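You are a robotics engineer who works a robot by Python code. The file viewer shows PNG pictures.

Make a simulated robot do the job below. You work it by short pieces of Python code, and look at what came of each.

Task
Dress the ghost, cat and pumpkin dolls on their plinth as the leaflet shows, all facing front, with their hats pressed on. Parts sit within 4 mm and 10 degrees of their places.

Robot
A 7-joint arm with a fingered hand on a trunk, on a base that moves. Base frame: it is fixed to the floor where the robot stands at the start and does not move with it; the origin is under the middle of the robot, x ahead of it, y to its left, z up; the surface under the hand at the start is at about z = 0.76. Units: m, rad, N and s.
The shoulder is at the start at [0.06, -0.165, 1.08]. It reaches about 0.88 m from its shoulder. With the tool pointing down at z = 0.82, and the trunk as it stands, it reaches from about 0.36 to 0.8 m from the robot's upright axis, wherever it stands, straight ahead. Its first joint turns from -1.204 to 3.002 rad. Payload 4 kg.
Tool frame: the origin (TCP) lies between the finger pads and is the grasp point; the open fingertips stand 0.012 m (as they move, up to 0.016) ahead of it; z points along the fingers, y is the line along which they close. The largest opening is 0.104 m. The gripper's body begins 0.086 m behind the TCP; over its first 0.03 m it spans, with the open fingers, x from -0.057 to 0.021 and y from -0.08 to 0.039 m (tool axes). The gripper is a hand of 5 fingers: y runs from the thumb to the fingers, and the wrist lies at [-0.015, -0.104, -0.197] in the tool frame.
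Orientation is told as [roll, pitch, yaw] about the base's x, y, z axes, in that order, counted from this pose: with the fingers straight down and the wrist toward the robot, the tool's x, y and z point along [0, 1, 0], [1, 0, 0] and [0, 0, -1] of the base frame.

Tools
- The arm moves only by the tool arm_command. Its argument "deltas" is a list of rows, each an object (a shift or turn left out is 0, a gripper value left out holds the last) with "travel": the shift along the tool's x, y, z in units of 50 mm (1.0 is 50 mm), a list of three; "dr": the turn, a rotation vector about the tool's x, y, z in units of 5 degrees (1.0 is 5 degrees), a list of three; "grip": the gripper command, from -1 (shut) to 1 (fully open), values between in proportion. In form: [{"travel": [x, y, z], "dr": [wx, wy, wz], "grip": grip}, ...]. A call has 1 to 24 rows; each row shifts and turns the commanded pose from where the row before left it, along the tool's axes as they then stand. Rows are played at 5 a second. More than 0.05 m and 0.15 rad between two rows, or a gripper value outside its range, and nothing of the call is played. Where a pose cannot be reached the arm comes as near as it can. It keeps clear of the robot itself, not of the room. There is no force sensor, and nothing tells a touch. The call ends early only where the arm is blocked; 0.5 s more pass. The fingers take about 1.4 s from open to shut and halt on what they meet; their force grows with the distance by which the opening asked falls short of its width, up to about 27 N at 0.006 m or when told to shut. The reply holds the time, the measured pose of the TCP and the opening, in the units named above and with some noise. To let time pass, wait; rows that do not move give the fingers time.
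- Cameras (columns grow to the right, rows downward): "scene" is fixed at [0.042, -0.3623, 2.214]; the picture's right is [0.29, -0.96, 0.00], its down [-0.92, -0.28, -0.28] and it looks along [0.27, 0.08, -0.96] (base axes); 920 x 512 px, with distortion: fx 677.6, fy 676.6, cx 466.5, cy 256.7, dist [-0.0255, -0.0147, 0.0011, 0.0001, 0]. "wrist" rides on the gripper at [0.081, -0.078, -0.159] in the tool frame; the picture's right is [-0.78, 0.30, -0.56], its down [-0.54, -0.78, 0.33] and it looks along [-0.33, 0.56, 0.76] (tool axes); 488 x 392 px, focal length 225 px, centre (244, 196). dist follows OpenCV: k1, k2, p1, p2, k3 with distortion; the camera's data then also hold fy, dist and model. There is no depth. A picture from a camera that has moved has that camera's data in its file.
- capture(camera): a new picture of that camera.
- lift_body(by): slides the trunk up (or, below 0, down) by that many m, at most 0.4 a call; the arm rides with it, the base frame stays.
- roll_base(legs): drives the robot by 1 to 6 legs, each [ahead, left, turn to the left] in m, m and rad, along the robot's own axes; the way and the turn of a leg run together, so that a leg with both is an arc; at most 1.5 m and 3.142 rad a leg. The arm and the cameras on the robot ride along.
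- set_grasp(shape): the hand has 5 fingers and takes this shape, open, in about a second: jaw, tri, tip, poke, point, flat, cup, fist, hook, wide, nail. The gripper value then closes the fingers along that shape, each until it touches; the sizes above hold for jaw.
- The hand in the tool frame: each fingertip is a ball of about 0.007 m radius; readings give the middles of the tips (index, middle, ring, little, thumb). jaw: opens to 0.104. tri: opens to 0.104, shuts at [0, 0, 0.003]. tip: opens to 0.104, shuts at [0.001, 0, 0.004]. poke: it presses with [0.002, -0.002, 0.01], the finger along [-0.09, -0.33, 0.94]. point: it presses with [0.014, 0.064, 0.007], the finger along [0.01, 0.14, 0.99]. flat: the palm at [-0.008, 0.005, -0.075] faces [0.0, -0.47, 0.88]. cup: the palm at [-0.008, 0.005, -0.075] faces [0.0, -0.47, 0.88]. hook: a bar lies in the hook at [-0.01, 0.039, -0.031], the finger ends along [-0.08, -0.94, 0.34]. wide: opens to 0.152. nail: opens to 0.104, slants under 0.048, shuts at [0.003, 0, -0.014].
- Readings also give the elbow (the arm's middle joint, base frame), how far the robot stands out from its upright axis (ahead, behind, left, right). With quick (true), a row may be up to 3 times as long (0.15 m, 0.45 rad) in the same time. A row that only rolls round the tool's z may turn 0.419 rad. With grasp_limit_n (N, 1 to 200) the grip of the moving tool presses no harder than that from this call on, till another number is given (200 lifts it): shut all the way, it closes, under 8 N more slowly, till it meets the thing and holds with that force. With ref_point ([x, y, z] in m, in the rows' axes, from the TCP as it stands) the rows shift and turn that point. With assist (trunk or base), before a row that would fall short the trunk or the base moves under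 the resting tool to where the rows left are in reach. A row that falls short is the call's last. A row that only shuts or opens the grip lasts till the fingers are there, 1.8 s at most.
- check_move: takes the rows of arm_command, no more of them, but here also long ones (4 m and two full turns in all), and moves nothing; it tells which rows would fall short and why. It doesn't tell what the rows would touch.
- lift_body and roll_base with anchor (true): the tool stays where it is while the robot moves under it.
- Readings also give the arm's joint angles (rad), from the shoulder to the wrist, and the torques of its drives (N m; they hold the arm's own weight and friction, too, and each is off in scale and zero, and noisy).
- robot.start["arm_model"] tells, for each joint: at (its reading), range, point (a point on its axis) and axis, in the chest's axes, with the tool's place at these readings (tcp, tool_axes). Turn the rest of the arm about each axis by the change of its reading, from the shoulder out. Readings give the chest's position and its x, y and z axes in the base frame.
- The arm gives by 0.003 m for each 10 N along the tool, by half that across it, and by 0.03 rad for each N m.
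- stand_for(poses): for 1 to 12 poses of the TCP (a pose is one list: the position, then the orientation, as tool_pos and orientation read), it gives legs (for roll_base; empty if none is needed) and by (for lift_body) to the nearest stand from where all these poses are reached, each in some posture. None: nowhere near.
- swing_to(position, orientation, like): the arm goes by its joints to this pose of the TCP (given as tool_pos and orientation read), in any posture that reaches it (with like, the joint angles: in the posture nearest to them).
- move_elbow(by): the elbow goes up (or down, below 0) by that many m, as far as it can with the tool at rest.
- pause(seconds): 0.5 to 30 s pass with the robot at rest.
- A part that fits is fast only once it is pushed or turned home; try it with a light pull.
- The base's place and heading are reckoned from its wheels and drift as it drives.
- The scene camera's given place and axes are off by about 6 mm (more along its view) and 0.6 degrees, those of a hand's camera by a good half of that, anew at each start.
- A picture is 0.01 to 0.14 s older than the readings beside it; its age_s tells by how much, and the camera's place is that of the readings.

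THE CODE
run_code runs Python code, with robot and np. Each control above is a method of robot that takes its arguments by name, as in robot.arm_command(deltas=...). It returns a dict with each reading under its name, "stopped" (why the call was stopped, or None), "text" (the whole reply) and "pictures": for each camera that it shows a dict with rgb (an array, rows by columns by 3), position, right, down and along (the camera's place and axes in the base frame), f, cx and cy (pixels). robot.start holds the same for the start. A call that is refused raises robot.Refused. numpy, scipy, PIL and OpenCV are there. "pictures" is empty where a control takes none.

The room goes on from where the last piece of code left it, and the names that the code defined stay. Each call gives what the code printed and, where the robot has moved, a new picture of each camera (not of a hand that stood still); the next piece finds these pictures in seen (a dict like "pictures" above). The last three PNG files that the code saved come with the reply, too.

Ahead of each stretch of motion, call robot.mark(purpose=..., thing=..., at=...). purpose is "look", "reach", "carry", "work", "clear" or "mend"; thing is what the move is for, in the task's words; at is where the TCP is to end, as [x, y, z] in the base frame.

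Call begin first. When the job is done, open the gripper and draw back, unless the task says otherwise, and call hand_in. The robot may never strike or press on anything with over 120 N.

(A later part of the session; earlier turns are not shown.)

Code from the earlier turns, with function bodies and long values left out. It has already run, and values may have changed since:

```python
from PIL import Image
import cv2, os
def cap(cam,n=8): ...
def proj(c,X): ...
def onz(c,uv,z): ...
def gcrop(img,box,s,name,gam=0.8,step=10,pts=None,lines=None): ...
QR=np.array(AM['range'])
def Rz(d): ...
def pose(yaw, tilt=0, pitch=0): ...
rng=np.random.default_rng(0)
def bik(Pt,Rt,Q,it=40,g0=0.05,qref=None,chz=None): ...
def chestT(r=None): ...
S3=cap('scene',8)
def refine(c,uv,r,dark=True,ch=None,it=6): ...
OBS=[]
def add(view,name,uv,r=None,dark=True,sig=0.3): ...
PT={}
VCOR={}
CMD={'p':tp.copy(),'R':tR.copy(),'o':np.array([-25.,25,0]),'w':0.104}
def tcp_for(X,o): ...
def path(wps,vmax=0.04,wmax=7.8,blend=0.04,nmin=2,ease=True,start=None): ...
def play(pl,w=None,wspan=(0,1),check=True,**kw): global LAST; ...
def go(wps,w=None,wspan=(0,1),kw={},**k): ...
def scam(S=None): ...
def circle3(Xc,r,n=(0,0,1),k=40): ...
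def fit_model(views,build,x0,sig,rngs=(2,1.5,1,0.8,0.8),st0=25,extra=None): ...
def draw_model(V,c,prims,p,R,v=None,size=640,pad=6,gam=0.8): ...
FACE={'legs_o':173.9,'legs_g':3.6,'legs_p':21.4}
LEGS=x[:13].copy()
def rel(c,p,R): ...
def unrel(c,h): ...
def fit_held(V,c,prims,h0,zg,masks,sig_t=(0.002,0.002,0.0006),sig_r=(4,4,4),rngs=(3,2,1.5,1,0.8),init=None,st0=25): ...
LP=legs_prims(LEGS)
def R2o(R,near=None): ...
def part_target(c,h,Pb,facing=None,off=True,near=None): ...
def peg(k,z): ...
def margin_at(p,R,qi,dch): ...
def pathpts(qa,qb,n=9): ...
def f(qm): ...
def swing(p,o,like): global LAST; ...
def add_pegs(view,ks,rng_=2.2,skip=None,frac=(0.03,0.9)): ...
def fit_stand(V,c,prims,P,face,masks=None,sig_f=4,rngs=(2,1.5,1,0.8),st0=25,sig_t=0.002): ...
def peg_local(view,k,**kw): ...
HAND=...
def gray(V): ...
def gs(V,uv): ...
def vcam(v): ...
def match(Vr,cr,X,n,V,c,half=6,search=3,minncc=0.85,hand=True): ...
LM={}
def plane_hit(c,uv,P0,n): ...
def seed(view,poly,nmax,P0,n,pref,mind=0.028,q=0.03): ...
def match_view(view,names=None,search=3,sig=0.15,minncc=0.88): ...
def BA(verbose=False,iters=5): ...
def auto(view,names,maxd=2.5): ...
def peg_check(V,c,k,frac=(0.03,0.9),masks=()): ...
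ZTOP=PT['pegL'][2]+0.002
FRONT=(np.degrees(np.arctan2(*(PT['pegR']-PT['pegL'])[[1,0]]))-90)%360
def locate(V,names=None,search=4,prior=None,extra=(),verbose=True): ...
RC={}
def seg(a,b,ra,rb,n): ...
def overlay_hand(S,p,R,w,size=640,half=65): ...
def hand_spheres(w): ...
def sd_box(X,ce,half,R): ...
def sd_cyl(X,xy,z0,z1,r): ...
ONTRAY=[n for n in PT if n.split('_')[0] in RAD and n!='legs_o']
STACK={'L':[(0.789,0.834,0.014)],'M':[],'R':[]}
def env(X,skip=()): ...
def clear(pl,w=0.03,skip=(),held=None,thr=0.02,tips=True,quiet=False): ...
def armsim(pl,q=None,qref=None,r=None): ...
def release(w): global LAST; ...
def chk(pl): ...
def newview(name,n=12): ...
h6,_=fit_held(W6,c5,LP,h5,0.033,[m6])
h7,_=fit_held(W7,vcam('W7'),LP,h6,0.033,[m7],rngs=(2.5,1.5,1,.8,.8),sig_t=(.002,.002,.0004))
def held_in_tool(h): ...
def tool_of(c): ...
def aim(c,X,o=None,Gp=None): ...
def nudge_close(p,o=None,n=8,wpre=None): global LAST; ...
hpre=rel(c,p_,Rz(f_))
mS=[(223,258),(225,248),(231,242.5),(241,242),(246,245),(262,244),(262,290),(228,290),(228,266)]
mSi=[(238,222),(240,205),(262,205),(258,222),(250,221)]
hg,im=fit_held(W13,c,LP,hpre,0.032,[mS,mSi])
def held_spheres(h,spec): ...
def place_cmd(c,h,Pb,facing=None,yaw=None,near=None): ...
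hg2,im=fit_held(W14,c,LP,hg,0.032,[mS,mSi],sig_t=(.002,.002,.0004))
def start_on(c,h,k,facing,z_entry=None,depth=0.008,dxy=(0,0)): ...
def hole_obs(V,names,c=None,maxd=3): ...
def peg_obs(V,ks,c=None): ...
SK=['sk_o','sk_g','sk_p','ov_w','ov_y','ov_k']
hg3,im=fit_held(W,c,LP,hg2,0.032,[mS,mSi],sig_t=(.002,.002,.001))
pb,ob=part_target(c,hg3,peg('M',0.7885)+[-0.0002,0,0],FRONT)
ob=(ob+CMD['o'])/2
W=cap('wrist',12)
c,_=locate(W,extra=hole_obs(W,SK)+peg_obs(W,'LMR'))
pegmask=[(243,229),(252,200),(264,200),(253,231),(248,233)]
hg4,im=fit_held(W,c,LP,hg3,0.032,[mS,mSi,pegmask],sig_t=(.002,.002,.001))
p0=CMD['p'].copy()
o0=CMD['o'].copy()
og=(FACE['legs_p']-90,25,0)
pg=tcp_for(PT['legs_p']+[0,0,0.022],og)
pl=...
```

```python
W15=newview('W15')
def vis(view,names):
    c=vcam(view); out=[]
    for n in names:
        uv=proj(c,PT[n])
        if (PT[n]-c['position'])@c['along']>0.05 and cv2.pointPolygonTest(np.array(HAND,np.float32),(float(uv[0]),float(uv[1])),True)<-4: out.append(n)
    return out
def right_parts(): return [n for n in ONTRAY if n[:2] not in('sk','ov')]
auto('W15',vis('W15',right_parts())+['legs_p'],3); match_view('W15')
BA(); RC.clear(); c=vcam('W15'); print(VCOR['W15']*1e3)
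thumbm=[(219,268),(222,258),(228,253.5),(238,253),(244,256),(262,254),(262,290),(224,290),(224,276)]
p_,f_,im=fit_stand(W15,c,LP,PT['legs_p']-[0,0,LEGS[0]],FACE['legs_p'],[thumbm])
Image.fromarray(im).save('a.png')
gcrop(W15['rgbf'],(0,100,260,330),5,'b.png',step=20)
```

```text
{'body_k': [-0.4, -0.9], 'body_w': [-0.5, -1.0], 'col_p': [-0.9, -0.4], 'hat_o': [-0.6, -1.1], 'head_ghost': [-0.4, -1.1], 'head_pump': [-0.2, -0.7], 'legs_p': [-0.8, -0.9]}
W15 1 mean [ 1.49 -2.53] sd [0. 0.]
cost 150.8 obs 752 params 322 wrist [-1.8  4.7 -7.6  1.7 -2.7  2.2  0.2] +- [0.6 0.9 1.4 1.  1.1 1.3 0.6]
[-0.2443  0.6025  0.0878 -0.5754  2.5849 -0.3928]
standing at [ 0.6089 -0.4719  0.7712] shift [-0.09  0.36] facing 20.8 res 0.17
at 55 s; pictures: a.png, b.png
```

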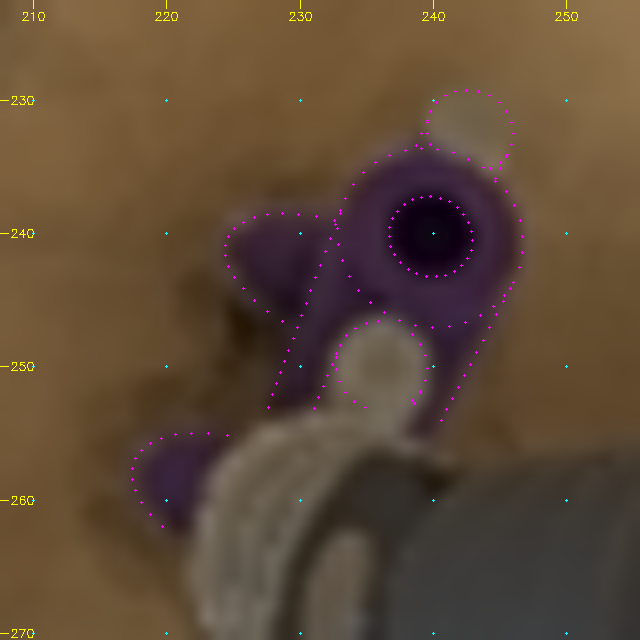

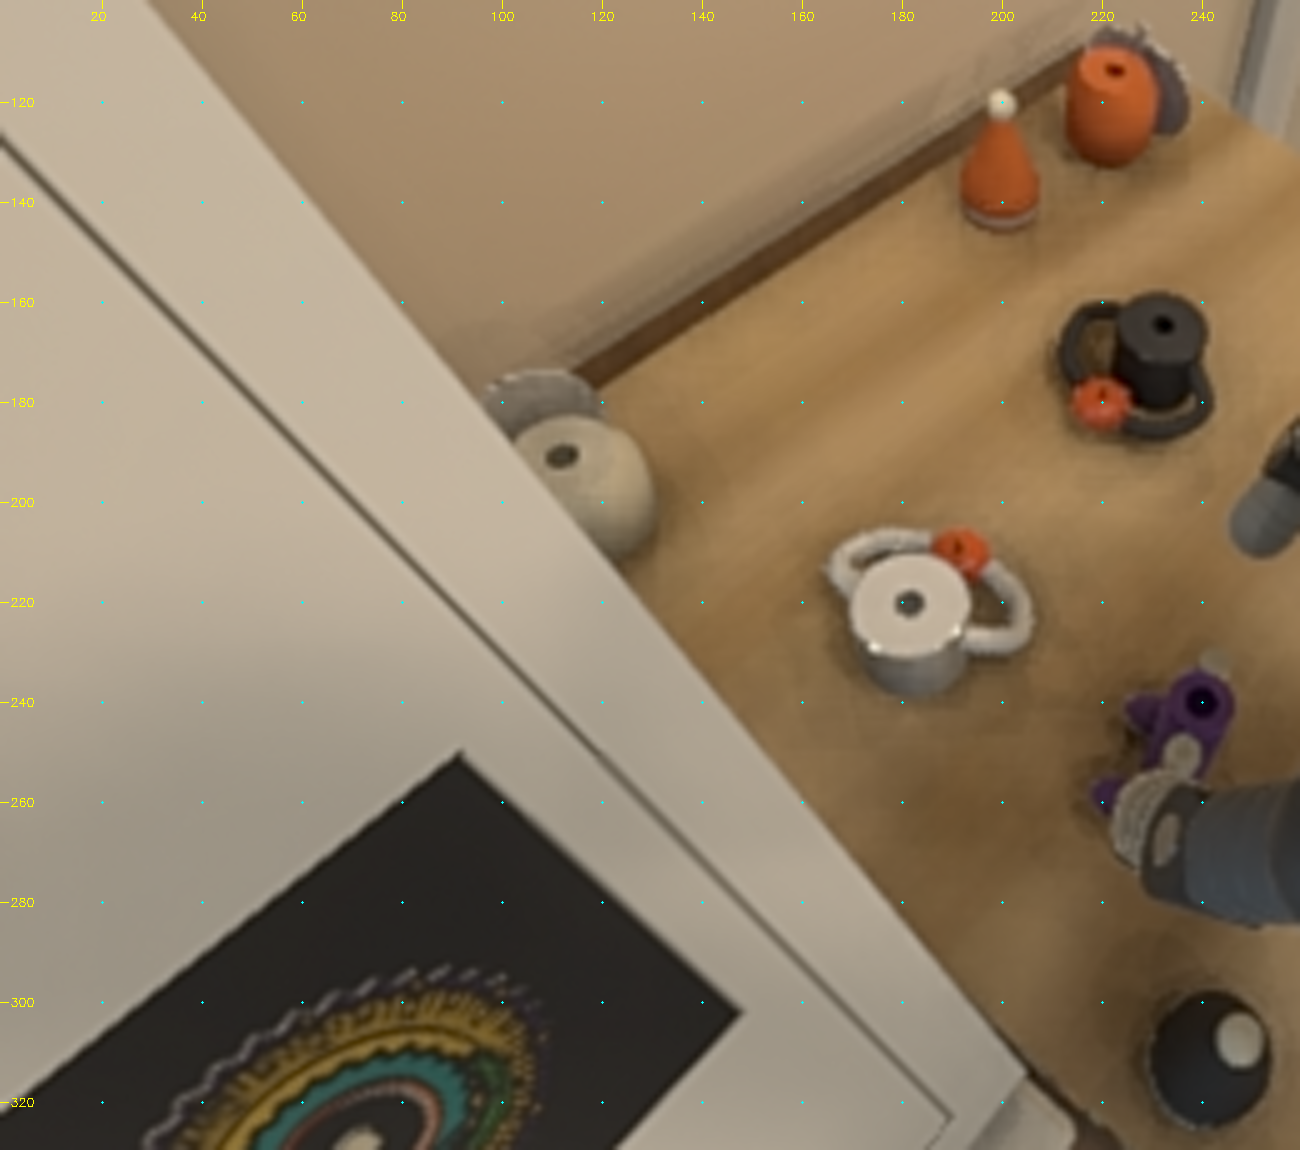

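```python
OBS[:]=[o for o in OBS if not(o[0]=='W15' and o[1] in LM)]
BA(); RC.clear(); c=vcam('W15')
def pinch_of(h):
    p,R=held_in_tool(h); t=(0.0035-p[2])/R[2,2]; print('pinch centre',p+t*R[:,2],'height on part',round(t,4)); return p+t*R[:,2]
for h in (h6,h7,hpre,hg,hg2): pinch_of(h)
G=np.array([-0.0011,-0.0016,0.0035])
p_,f_,im=fit_stand(W15,c,LP,PT['legs_p']-[0,0,LEGS[0]],FACE['legs_p'],[thumbm]); f_=(f_+FACE['legs_p'])/2
pg,og=aim(c,p_+[0,0,0.032],(f_-90,25,0)); print(pg-CMD['p'])
r=go([(pg+[0,0,0.02],og),(pg,og)],vmax=0.016,blend=0.005,w=0.040)
```

```text
cost 143.7 obs 750 params 322 wrist [-1.5  4.5 -7.5  1.4 -3.4  1.8 -0.1] +- [0.6 0.9 1.4 1.1 1.2 1.3 0.6]
pinch centre [-0.0019 -0.0006  0.0035] height on part 0.029
pinch centre [-0.0005 -0.0005  0.0035] height on part 0.0293
pinch centre [-0.0015 -0.0004  0.0035] height on part 0.0332
pinch centre [-0.0027 -0.0003  0.0035] height on part 0.0329
pinch centre [-0.0032  0.0002  0.0035] height on part 0.0324
standing at [ 0.6087 -0.4722  0.7715] shift [-0.1   0.25] facing 20.9 res 0.18
[ 0.0006 -0.0026 -0.0342]
t 55.8 stopped None pos [ 0.6089 -0.4753  0.8081] err mm [-0.1  0.9  0.5] rot err mrad [-2.  2.  2.] w 0.0407 
  q [1.529, 1.124, -1.974, 1.731, 0.621, -1.089, 2.363] elbow [0.2328, -0.5659, 1.1147] tq [17.55, -0.02, 7.28, 0.7, -0.79, -0.26, -0.02] tips [-0.0004, 0.0279, 0.0041] [0.0001, -0.0284, 0.0034] trunk [-0.628, 0.282]
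at 56 s; pictures: scene, wrist
```

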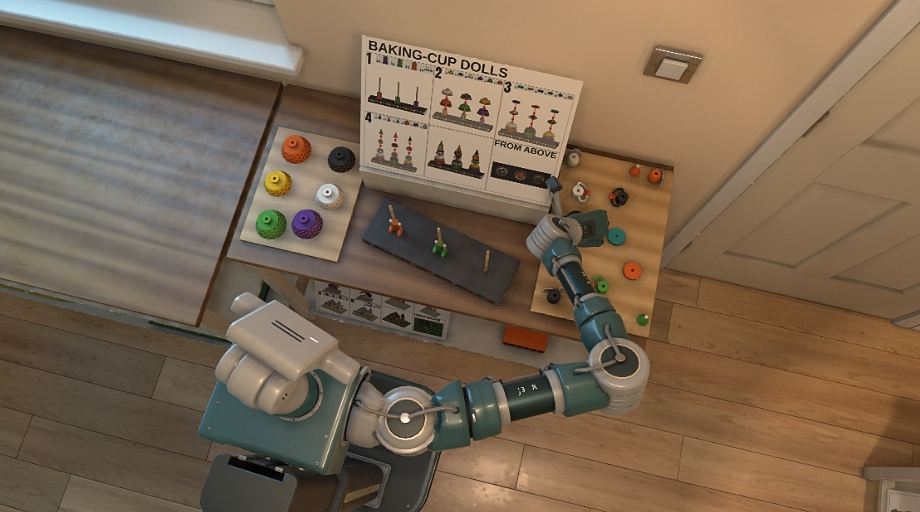

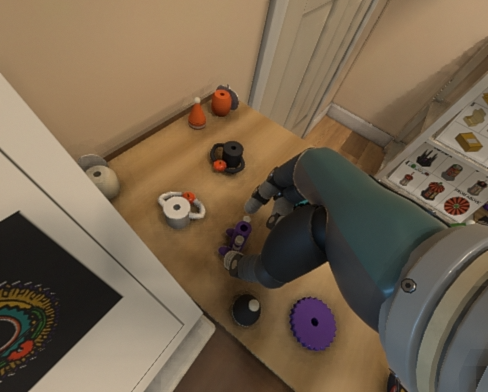

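```python
def tray_cam(V,names=None,skip=()):
    names=[n for n in (names or right_parts()) if n not in skip]
    ex=hole_obs(V,names); c,x=locate(V,names=['lf0'],extra=ex); return c
W16=cap('wrist',12); c=tray_cam(W16,skip=('head_ghost','hat_k'))
thumbm=[(220,268),(222,257),(228,250.5),(238,250),(244,253),(262,251),(262,290),(224,290),(224,276)]
p_,f_,im=fit_stand(W16,c,LP,PT['legs_p']-[0,0,LEGS[0]],FACE['legs_p'],[thumbm])
pg2,_=aim(c,p_+[0,0,0.032]); print('remaining mm (tool axes)',CMD['R'].T@(pg2-CMD['p'])*1e3,(pg2-CMD['p'])*1e3)
Image.fromarray(im).save('a.png')
```

```text
located by 5 corr [ 0.6 -0.2  0.2  0.1 -0.1  0.6] res px 0.034
standing at [ 0.6086 -0.4723  0.7715] shift [-0.22  0.22] facing 21.6 res 0.13
remaining mm (tool axes) [0.9307 0.1888 1.2474] [ 1.3437  0.3299 -0.7373]
at 56 s; pictures: a.png
```

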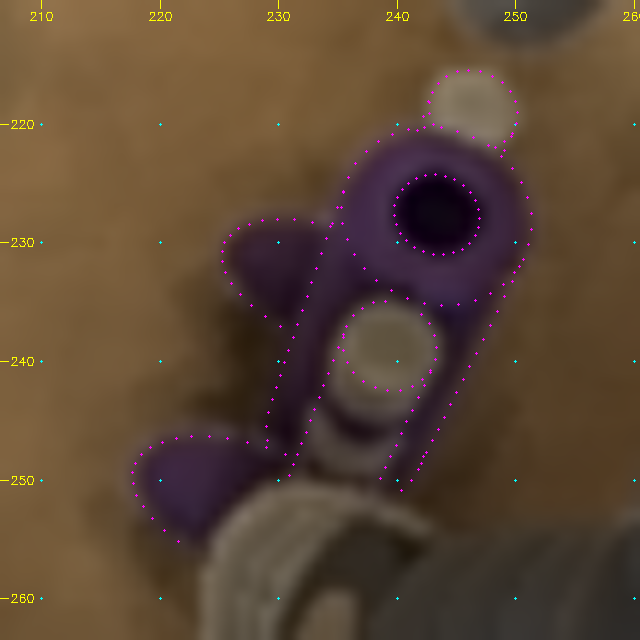

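```python
G=np.array([-0.0001,-0.0004,0.0035])
pg2,_=aim(c,p_+[0,0,0.0325]); print((pg2-CMD['p'])*1e3)
Ppre,Fpre=p_.copy(),f_
nudge_close(pg2,wpre=0.035)
```

```text
[ 0.0555  1.1057 -0.6599]
t 57.3 stopped None pos [ 0.6088 -0.4737  0.8068] err mm [-0.3  1.4 -0.1] rot err mrad [-2.  2.  2.] w 0.024 
  q [1.527, 1.121, -1.974, 1.728, 0.62, -1.091, 2.365] elbow [0.2307, -0.561, 1.1175] tq [16.74, 0.27, 7.24, 0.15, -0.88, -0.14, 0.03] tips [0.0001, 0.019, 0.0038] [0.0, -0.0182, 0.0032] trunk [-0.628, 0.282]
at 57 s; pictures: scene, wrist
```

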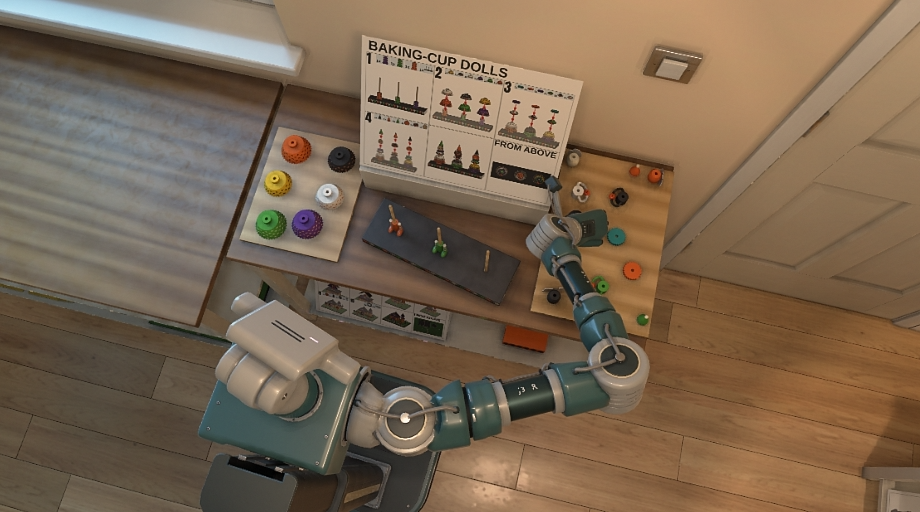

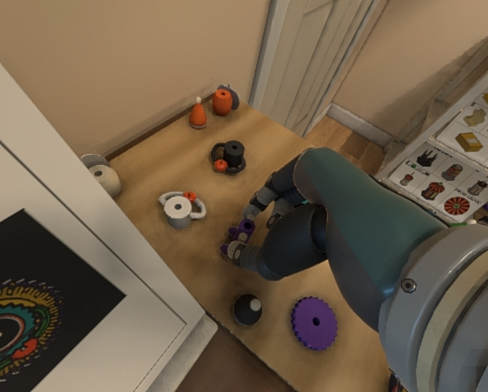

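```python
W17=cap('wrist',12); c=tray_cam(W17,skip=('head_ghost','hat_k'))
hp,im=fit_held(W17,c,LP,rel(c,Ppre,Rz(Fpre)),0.032,[mS,mSi]); pinch_of(hp)
Image.fromarray(im).save('a.png')
ONTRAY.remove('legs_p')
pa,oa=place_cmd(c,hp,peg('R',ZTOP+0.014),FRONT,near=80); print(pa,oa)
p0=CMD['p'].copy(); o0=CMD['o'].copy()
pl=path([(p0+[-0.004,0,0.07],o0),(np.array([0.51,-0.42,0.985]),(5,25,0)),(pa+[0.008,-0.014,0.018],oa-[6,0,0]),(pa,oa)],blend=0.04,vmax=0.042,wmax=8.1)
ok=chk(pl+[(pa-[0,0,0.07],oa),(pa-[0,0,0.152],oa)]); cl=clear(pl,0.022,held=held_spheres(hp,[((0,0,.01),.012)]))
```

```text
located by 5 corr [-0.7 -0.1  0.3 -0.4  0.8 -0.1] res px 0.073
held shift mm [-0.04 -2.44 -0.16] rot deg [ 2.19 -0.32 -1.76] sd [0.11 0.26 0.58] [0.27 0.2  0.51] res 0.18
  axis [-0.0062 -0.0382  0.9993] facing 19.8 bottom [ 0.6088 -0.4735  0.7713]
pinch centre [-0.0017  0.0014  0.0035] height on part 0.0322
[ 0.4352 -0.3064  0.9765] [83.1847 23.7013 -1.9929]
24 rows: every row is in reach
clearance mm: [(10, 'pegR', 'held', 21), (18, 'table', 'held', 0)]
at 57 s; pictures: scene, wrist, a.png
```

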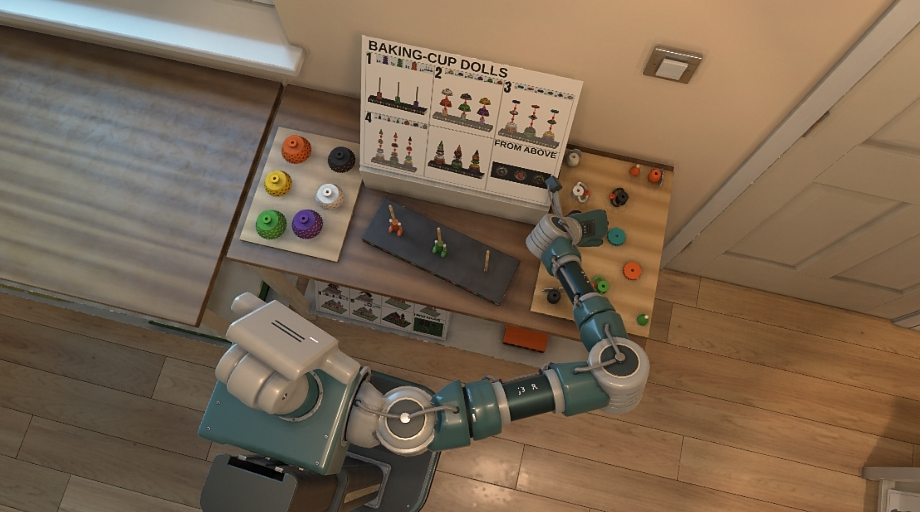

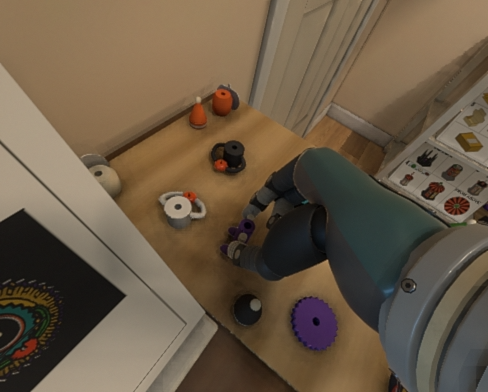

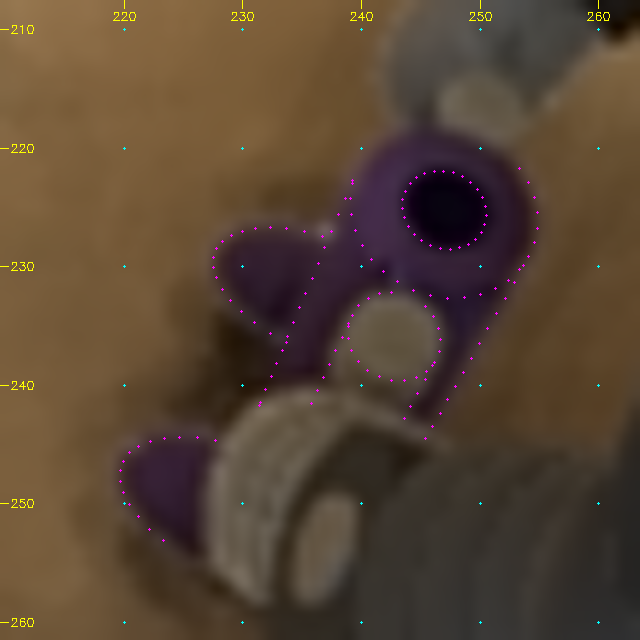

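```python
G=np.array([-0.0005,0.0005,0.0035])
robot.mark(purpose='carry',thing='purple legs',at=(pa-[0,0,0.152]).tolist()); play(pl)
```

```text
t 62.2 stopped None pos [ 0.4338 -0.3059  0.9774] err mm [-1.4  0.5  0.9] rot err mrad [-0. -2.  1.] w 0.0003 
  q [1.765, 1.148, -1.778, 1.689, 2.416, -1.41, -0.853] elbow [0.2243, -0.5682, 1.1629] tq [15.78, -1.46, 7.67, -0.17, 1.07, 0.33, 0.01] tips [0.0022, 0.0033, 0.0042] [-0.0021, -0.0067, 0.0029] trunk [-0.628, 0.282]
at 62 s; pictures: scene, wrist
```

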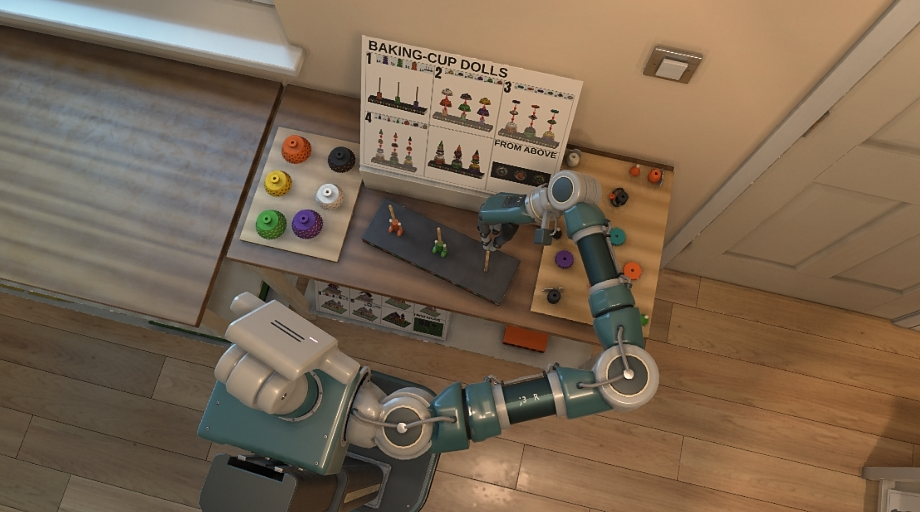

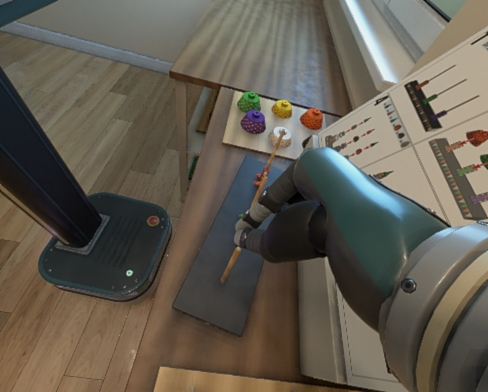

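```python
W18=newview('W18')
match_view('W18',search=3); auto('W18',vis('W18',SK),3)
for P,a,s in peg_obs(W18,'LM'): add('W18','peg'+('L' if P is PT['pegL'] else 'M'),a,sig=0.3); print('peg added')
BA(); RC.clear(); c=vcam('W18'); print(VCOR['W18']*1e3,PT['pegR'])
peg_check(W18,c,'R',(0.3,0.92))
hp2,im=fit_held(W18,c,LP,hp,0.032,[mS,mSi],sig_t=(.002,.002,.0004))
b=gcrop(W18['rgbf'],(150,150,310,310),4,None,step=20,lines=[proj(c,circle3(PT['pegR0'],.003))])
S=cap('scene',8); p,R=unrel(c,hp2); cs=scam()
uv=proj(cs,p+R@[0,0,LEGS[0]]); print('scene hole',uv,refine(S,uv,2.3)-uv)
Image.fromarray(np.hstack([im,b])).save('a.png')
gcrop(S['rgbf'],(425,215,515,280),12,'b.png',pts=[uv])
```

```text
W18 14 mean [-0.19 -0.87] sd [0.2  0.15]
{'sk_o': [-0.7, -0.7], 'sk_g': [-0.2, -0.5], 'sk_p': [-0.2, -0.4], 'ov_w': 'skip', 'ov_y': [-0.3, -0.4]}
cost 163.4 obs 786 params 328 wrist [-1.5  4.5 -7.6  1.2 -3.4  1.9 -0.1] +- [0.5 0.9 1.4 0.9 1.1 1.2 0.6]
[ 0.0907 -0.1521 -0.4898 -0.4308  0.0028 -1.5969] [ 0.4356 -0.3049  0.9247]
peg R seen offset along [ 0.97 -0.26 -0.  ] mm: -0.16 -0.26 n 40
held shift mm [-1.25  0.87  0.  ] rot deg [ 1.96 -5.03 16.75] sd [0.11 0.28 0.4 ] [0.6  0.4  0.96] res 0.11
  axis [-0.0791 -0.0444  0.9959] facing -173.2 bottom [ 0.435  -0.3027  0.9405]
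scene hole [488.0055 244.4146] [-1.4002 -2.1078]
at 63 s; pictures: a.png, b.png
```

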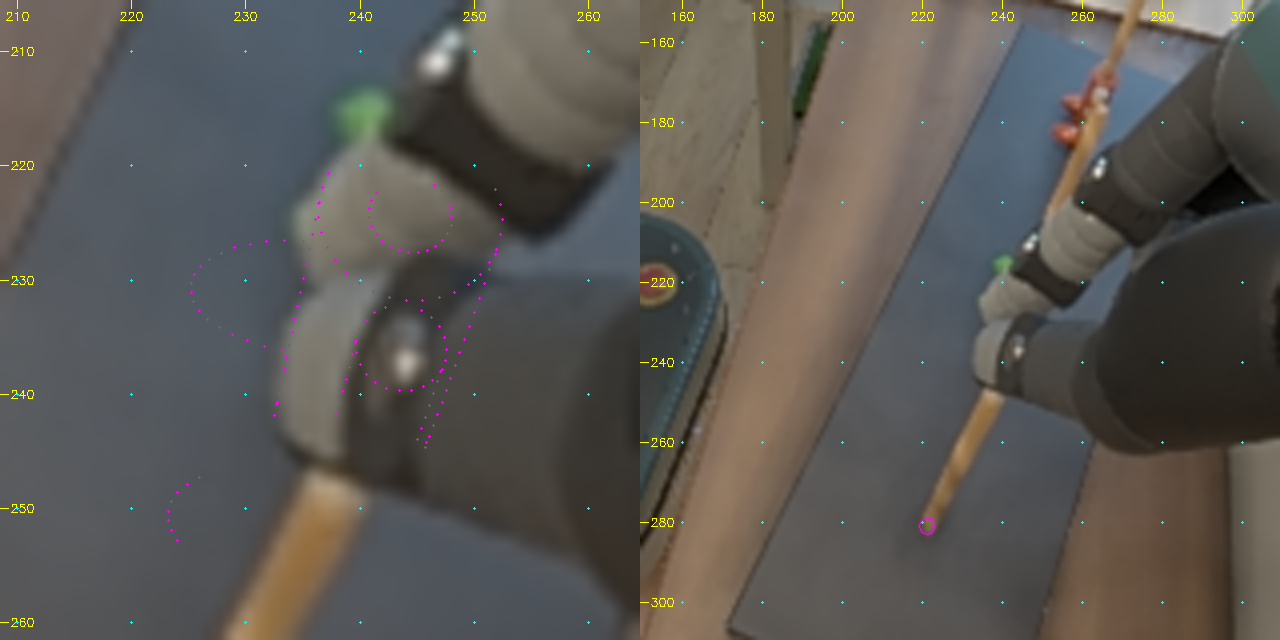

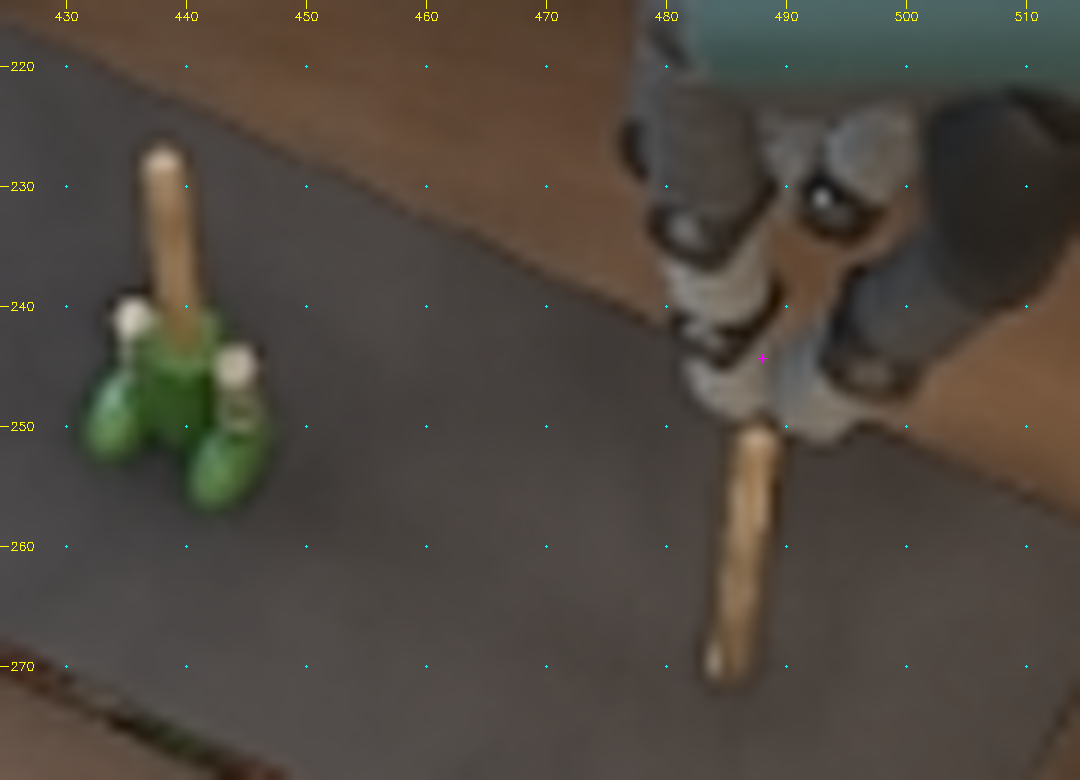

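```python
S=cap('scene',8)
gcrop(S['rgbf'],(490,135,700,380),5,'a.png',step=20)
d=np.abs(S['rgbf']-S3['rgbf']).max(2)
Image.fromarray(np.clip(d*3,0,255).astype(np.uint8)).resize((1380,768)).save('b.png')
```

```text
at 63 s; pictures: a.png, b.png
```

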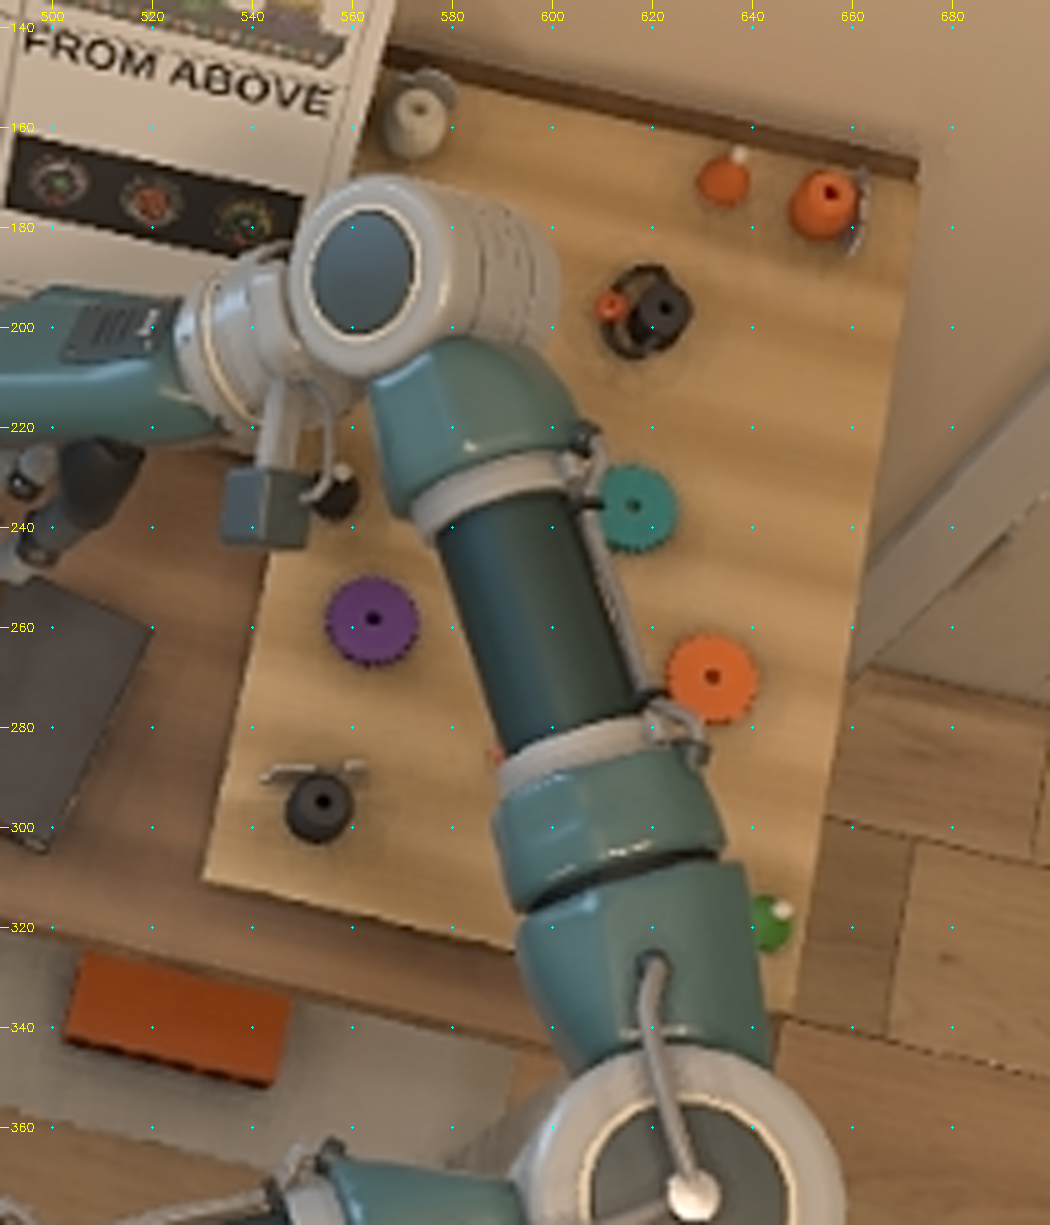

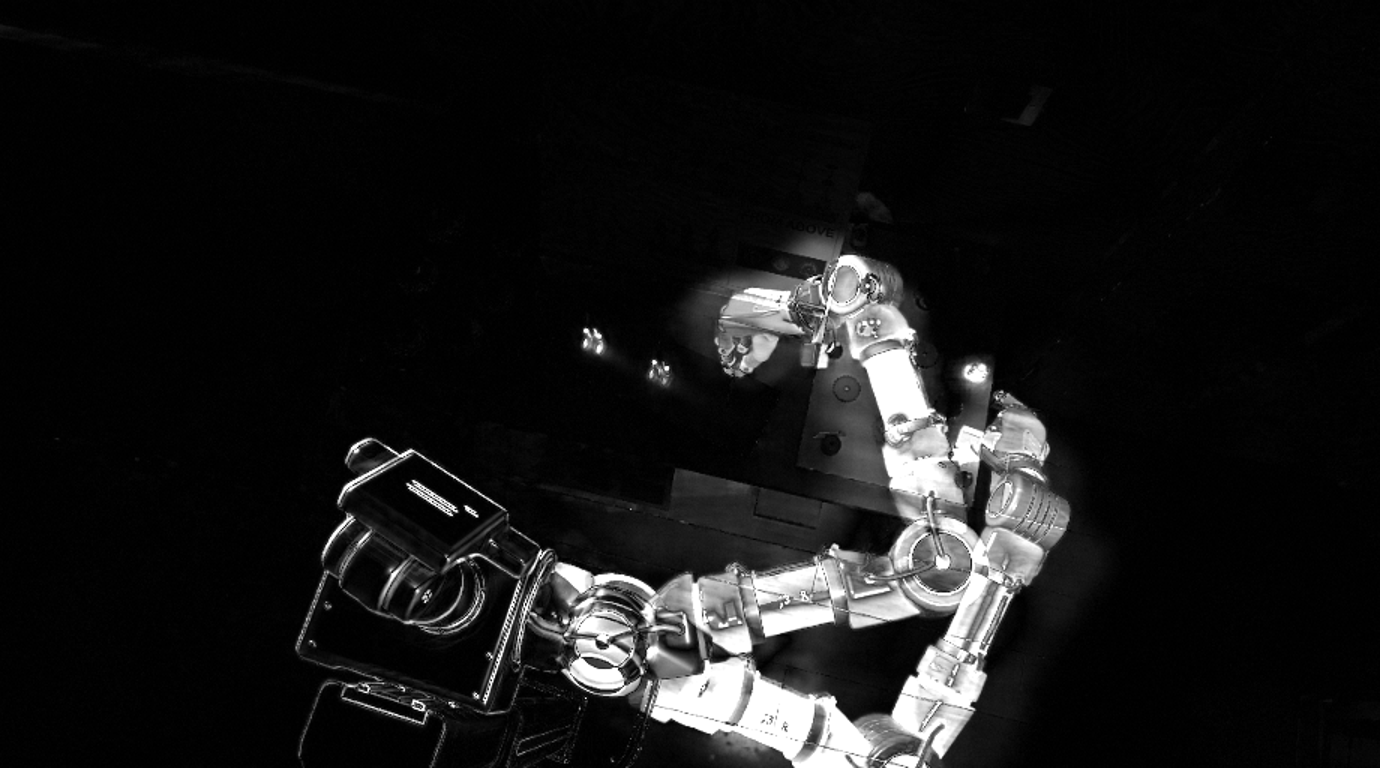

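```python
pt_=np.array([0.56,-0.50,0.92]); ot=(-15,25,0)
pl=path([(np.array([0.47,-0.39,0.975]),(45,25,0)),(pt_,ot)],vmax=0.045,wmax=8.1); ok=chk(pl); clear(pl,0.05)
robot.mark(purpose='mend',thing='purple legs',at=[0.608,-0.473,0.807])
if ok: play(pl,w=0.046,wspan=(0,0.6))
```

```text
14 rows: every row is in reach
clearance mm: []
t 66.5 stopped None pos [ 0.5604 -0.4997  0.9209] err mm [0.4 0.3 0.9] rot err mrad [ 1.  7. -0.] w 0.0429 
  q [1.677, 1.482, -1.799, 1.676, 1.628, -0.695, 0.569] elbow [0.1195, -0.6033, 1.1376] tq [11.84, -1.67, 8.38, 0.64, 0.02, 1.3, 0.05] tips [-0.0007, 0.0297, 0.004] [-0.0001, -0.0308, 0.0029] trunk [-0.628, 0.282]
at 67 s; pictures: scene, wrist
```

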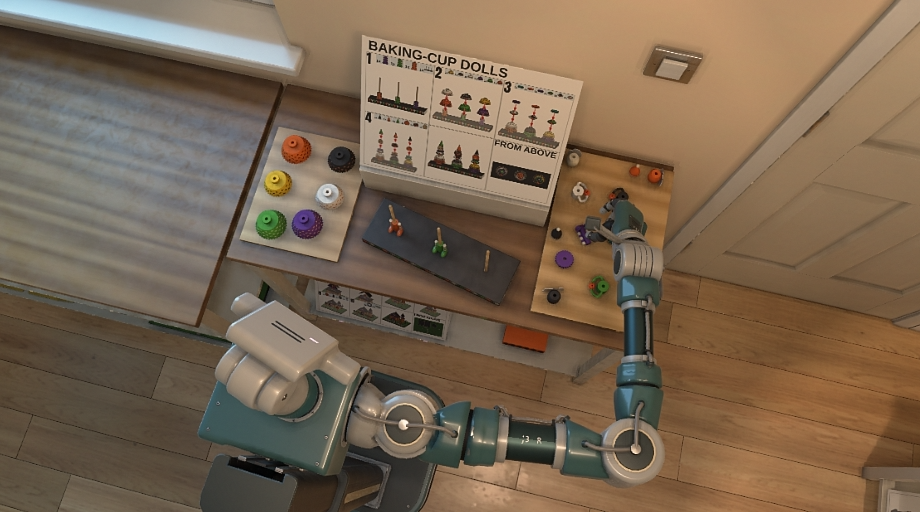

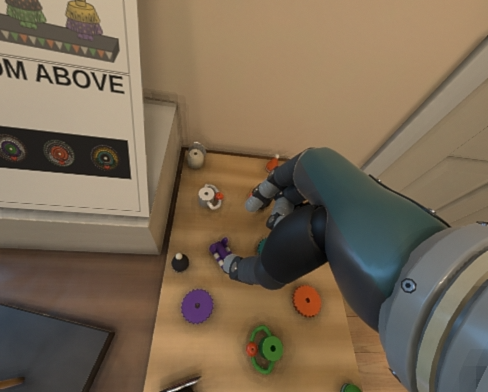

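```python
W19=newview('W19'); S19=cap('scene',10)
match_view('W19'); auto('W19',[n for n in vis('W19',right_parts())],3); BA(); RC.clear()
a=gcrop(W19['rgbf'],(195,225,245,275),13,None,step=5,gam=0.65); b=gcrop(S19['rgbf'],(565,215,605,255),16.25,None,step=5,gam=0.65)
Image.fromarray(np.hstack([a,b])).save('a.png')
```

```text
W19 5 mean [-0.99 -1.09] sd [0.67 0.26]
{'body_g': [0.4, 0.1], 'body_w': [-0.2, -0.5], 'col_o': [0.5, -0.0], 'col_p': [-0.1, 0.3], 'hat_k': [-0.7, -0.2], 'head_ghost': [-0.2, -0.6]}
cost 186.5 obs 808 params 334 wrist [-1.2  4.4 -7.8  1.3 -4.   1.6 -0.2] +- [0.5 0.9 1.4 0.9 1.  1.2 0.6]
large [('W19', 'lf28', [0.3, -0.5])]
at 67 s; pictures: a.png
```

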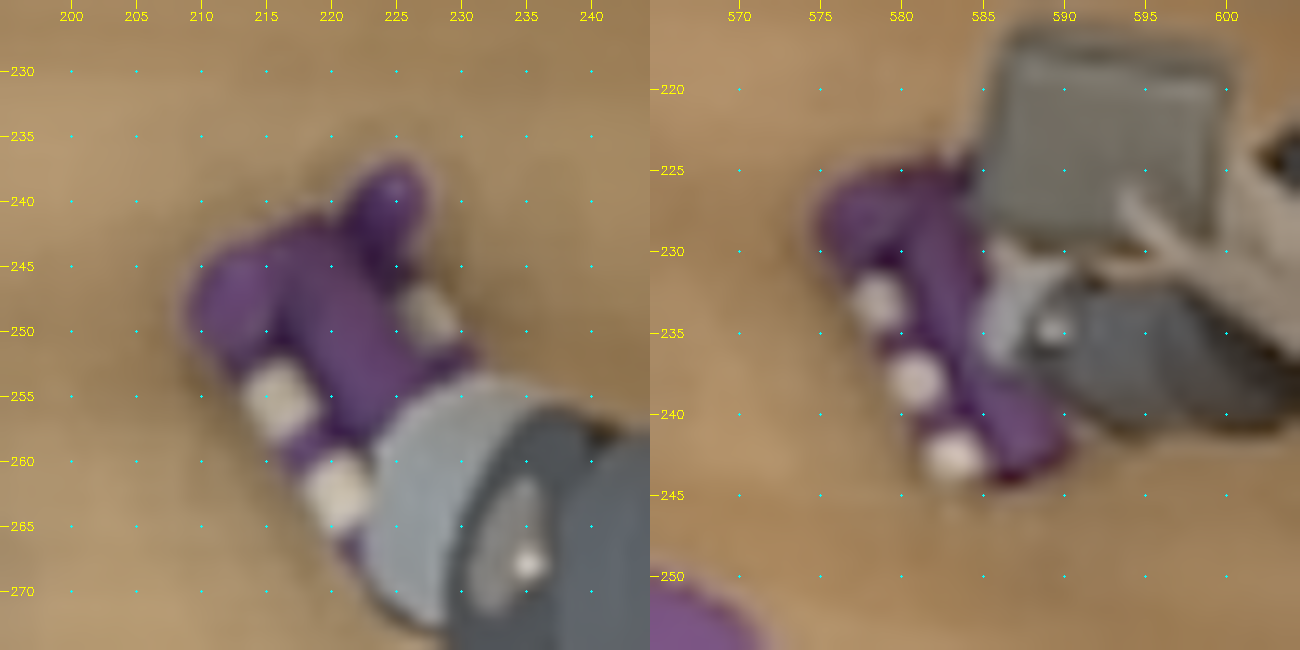

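```python
OBS[:]=[o for o in OBS if not(o[0]=='W19' and o[1] in LM)]; BA(); RC.clear()
ZTRAY=PT['legs_g'][2]-LEGS[0]; print('tray',ZTRAY)
c=vcam('W19'); cs=scam()
B0=onz(cs,(581.3,226.5),ZTRAY+0.007); T0=onz(cs,(587.8,243),ZTRAY+0.007); d=T0-B0; ang=np.degrees(np.arctan2(d[1],d[0])); print(B0,T0,ang,np.linalg.norm(d))
def lie(x):
    R=Rz(x[3])@np.array([[0,0,1.],[0,-1,0],[1,0,0]]).T@Rz(x[4]); return np.array(x[:3]),R
print(lie([0,0,0,0,0])[1])
mW=[(222,268),(223,258),(229,253),(238,252),(244,255),(262,254),(262,290),(224,290),(222,276)]
mSc=[(583.5,215),(610,215),(610,243),(590,242),(584,237)]
views=[(W19,c,[mW]),(S19,cs,[mSc])]
def build(x,i): return (LP,*lie(x))
best=None
for r0 in (-10,10):
    x,sd,D,rm=fit_model(views,build,[B0[0],B0[1],ZTRAY+0.007,ang,r0],[.003,.003,.0005,6,8],rngs=(2,2,1.5,1,0.8),st0=15); print(x,sd,rm)
    if best is None or rm<best[0]: best=(rm,x,D)
rm,xlie,D=best
Image.fromarray(np.hstack([draw_model(v[0],v[1],*build(xlie,0),v=d_[3],gam=0.65) for v,d_ in zip(views,D)])).save('a.png')
```

```text
cost 167.6 obs 798 params 334 wrist [-1.4  4.5 -7.6  1.3 -3.4  1.9 -0.1] +- [0.5 0.9 1.4 0.9 1.1 1.2 0.6]
tray 0.7716619605574261
[ 0.5961 -0.4834  0.7787] [ 0.5624 -0.5064  0.7787] -145.6775906308476 0.0408527689602748
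[[ 0.  0.  1.]
 [ 0. -1.  0.]
 [ 1.  0.  0.]]
[   0.5967   -0.4796    0.7786 -141.81    -13.3782] [0.0002 0.0001 0.0005 0.3492 1.2932] 0.17706827656513757
[   0.5968   -0.4796    0.7785 -141.7806  -12.4999] [0.0002 0.0001 0.0005 0.3516 1.3333] 0.1970322936583695
at 67 s; pictures: a.png
```

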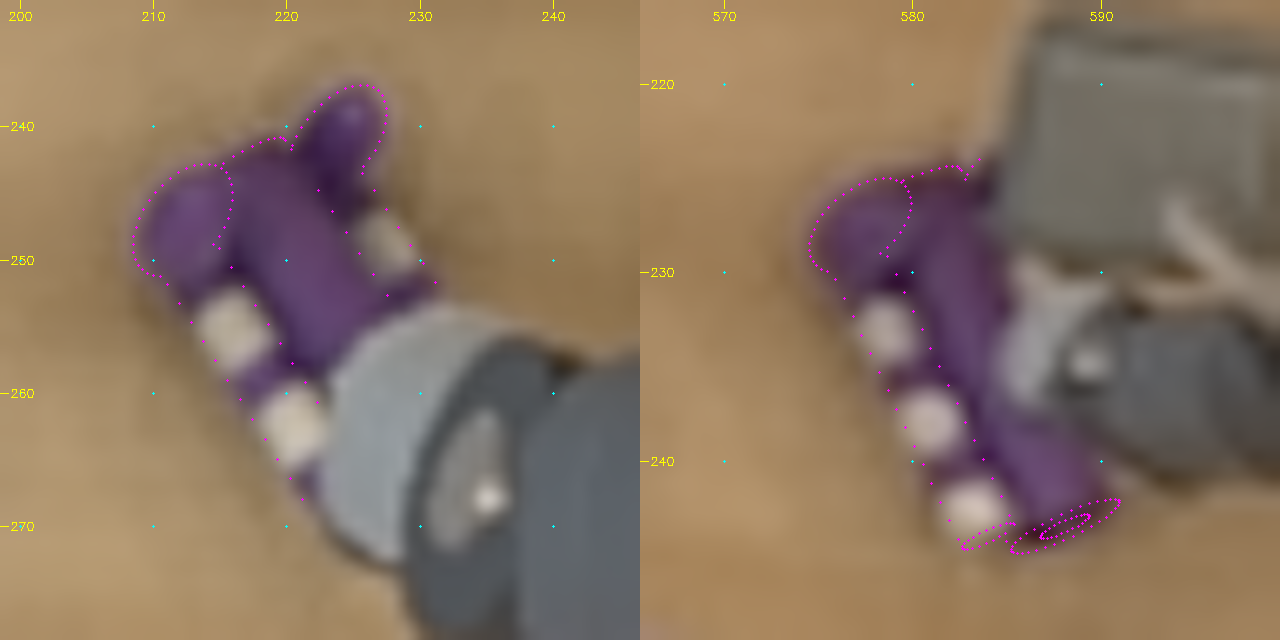

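```python
PL,RL=lie(xlie); Xg=PL+RL@[0,0,0.031]; Xg[2]=ZTRAY+0.0085; yawL=xlie[3]-90+360; print(Xg,yawL)
for t0 in (-35,-42,-50):
    o=(yawL,t0,0); print(t0,end=' '); clear([(tcp_for(Xg,o),o)],0.042,thr=0.03)
def multi(p,o,dch=(0,0,0),n=40):
    c,Rc=chestT(); c=c+dch
    Q=rng.uniform(QR[:,0],QR[:,1],(n,7)); Q[:,0]=rng.uniform(0,2.5,n); Q[:,1]=rng.uniform(0,1.5,n); Q[:,2]=rng.uniform(-2.3,0.5,n)
    Q,e,pts=bik(np.tile(Rc.T@(np.array(p)-c),(n,1)),np.tile(Rc.T@pose(*o),(n,1,1)),Q,70)
    m=np.minimum(Q-QR[:,0],QR[:,1]-Q).min(1); ok=(e<1e-3)&(Q[:,1]<1.57)&(pts[:,3,2]+c[2]>0.93); out=[]
    for sg in (1,-1):
        k=ok&(Q[:,5]*sg>0)
        if k.any(): i=np.where(k)[0][m[k].argmax()]; out.append((round(m[i],2),Q[i].round(2).tolist()))
    return out
o=(yawL,-40,0); print('pick',multi(tcp_for(Xg,o),o))
for dz in (0,0.12,0.25):
  for z in (0.97,0.825):
    o=(-99.7,50,0); print(dz,z,multi(peg('R',z),o,np.array([0,0,dz])))
for y in (-60,-30,0,30):
  for z in (0.97,0.825):
    o=(y,50,0); print('yaw',y,z,multi(peg('R',z),o))
  clear([(tcp_for(peg('R',0.82),o),o)],0.03,thr=0.03)
```

```text
[ 0.5724 -0.4987  0.7802] 128.19002376202522
-35 clearance mm: [(1, 'table', 'ttip', 0), (9, 'col_p', 'itip', 0), (11, 'col_t', 'ttip', 0), (27, 'hat_k', 'itip', 0)]
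-42 clearance mm: [(1, 'table', 'ttip', 0), (7, 'col_p', 'itip', 0), (10, 'col_t', 'ttip', 0), (27, 'hat_k', 'itip', 0)]
-50 clearance mm: [(1, 'table', 'ttip', 0), (5, 'col_p', 'itip', 0), (9, 'col_t', 'ttip', 0), (27, 'hat_k', 'itip', 0), (29, 'body_g', 'index', 0), (29, 'hat_g', 'cam', 0)]
pick [(np.float64(0.42), [1.19, 0.94, -1.59, 0.6, -0.58, 1.59, 0.14]), (np.float64(0.13), [0.89, 0.84, -0.64, 0.6, 1.86, -1.77, -2.87])]
0 0.97 []
0 0.825 [(np.float64(0.07), [1.68, 0.43, -2.49, 2.28, -2.31, 1.89, 0.97]), (np.float64(0.09), [1.66, 0.45, -2.47, 2.28, 0.81, -1.92, -2.2])]
0.12 0.97 [(np.float64(0.07), [1.77, 0.43, -2.49, 2.34, -2.25, 1.88, 0.96]), (np.float64(0.09), [1.75, 0.44, -2.48, 2.34, 0.88, -1.9, -2.19])]
0.12 0.825 [(np.float64(0.11), [1.32, 0.42, -2.46, 1.97, -2.55, 1.86, 0.93]), (np.float64(0.07), [1.21, 0.52, -2.31, 1.97, 0.46, -1.94, -2.35])]
0.25 0.97 [(np.float64(0.41), [-0.3, 0.01, -0.3, 2.02, 2.09, 1.36, -0.79]), (np.float64(0.37), [-0.31, -0.03, -0.27, 2.02, -1.07, -1.32, 2.33])]
0.25 0.825 [(np.float64(0.48), [-0.22, 0.08, -0.37, 1.51, 2.05, 1.22, -0.33]), (np.float64(0.28), [-0.27, -0.1, -0.16, 1.52, -1.26, -1.04, 2.72])]
yaw -60 0.97 []
yaw -60 0.825 [(np.float64(0.04), [-0.2, 1.02, -0.51, 2.45, 2.82, 1.27, -0.68]), (np.float64(0.07), [-0.26, 0.96, -0.44, 2.45, -0.32, -1.25, 2.4])]
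clearance mm: [(12, 'pegR', 'ttip', 0), (18, 'plinth', 'curl', 0)]
yaw -30 0.97 []
yaw -30 0.825 [(np.float64(0.14), [0.86, 1.52, -1.65, 2.31, 2.72, 0.59, -0.31]), (np.float64(0.2), [-0.54, 0.84, 0.13, 2.31, 0.5, -0.63, 1.42])]
clearance mm: [(12, 'pegR', 'ttip', 0), (18, 'plinth', 'curl', 0)]
yaw 0 0.97 [(np.float64(0.3), [-0.2, 0.98, 0.4, 2.21, -1.56, 1.07, -2.48]), (np.float64(0.3), [-0.29, 1.09, 0.41, 2.21, 1.64, -0.94, 0.66])]
yaw 0 0.825 [(np.float64(0.48), [1.18, 1.52, -1.83, 2.03, -0.24, 0.15, 2.47]), (np.float64(0.48), [-0.38, 1.25, -0.05, 2.03, 1.84, -0.42, 0.23])]
clearance mm: [(12, 'pegR', 'ttip', 0), (18, 'plinth', 'curl', 0)]
yaw 30 0.97 [(np.float64(0.21), [2.15, -0.02, 2.36, 1.86, 1.43, 1.74, 1.41]), (np.float64(0.65), [0.25, 1.08, -0.04, 1.86, 2.02, -1.32, 0.12])]
yaw 30 0.825 [(np.float64(0.53), [1.24, 1.33, -1.78, 1.7, -0.43, 0.77, 2.47]), (np.float64(0.82), [0.12, 1.04, -0.26, 1.7, 2.02, -1.13, -0.23])]
clearance mm: [(12, 'pegR', 'ttip', 0), (18, 'plinth', 'curl', 0)]
at 67 s; pictures: none, as the robot has not moved
```

```python
oL=(yawL,-36,0); pL=tcp_for(Xg+[0,0,0.03],oL)
pl=path([(pL+[0,0,0.06],(yawL-12,-30,0)),(pL,oL)],vmax=0.03,wmax=8.1)
ok=chk(pl+[(pL-[0,0,0.03],oL),(pL+[0,0,0.06],oL),(np.array([0.52,-0.45,0.95]),(75,10,0)),(peg('R',0.975),(25,54,0)),(peg('R',0.82),(25,54,0))]); clear(pl,0.044)
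if ok: play(pl)
```

```text
26 rows: every row is in reach
clearance mm: []
t 71.2 stopped None pos [ 0.5718 -0.5012  0.8129] err mm [ 1.  -0.6  0.2] rot err mrad [ 1.  1. -6.] w 0.0429 
  q [1.225, 0.991, -1.477, 0.728, 2.416, -1.599, -2.834] elbow [0.2593, -0.5385, 1.0713] tq [18.24, 3.68, 4.95, 0.41, 0.99, -0.39, 0.11] tips [-0.0007, 0.0297, 0.004] [-0.0001, -0.0308, 0.0029] trunk [-0.63, 0.28]
at 71 s; pictures: scene, wrist
```

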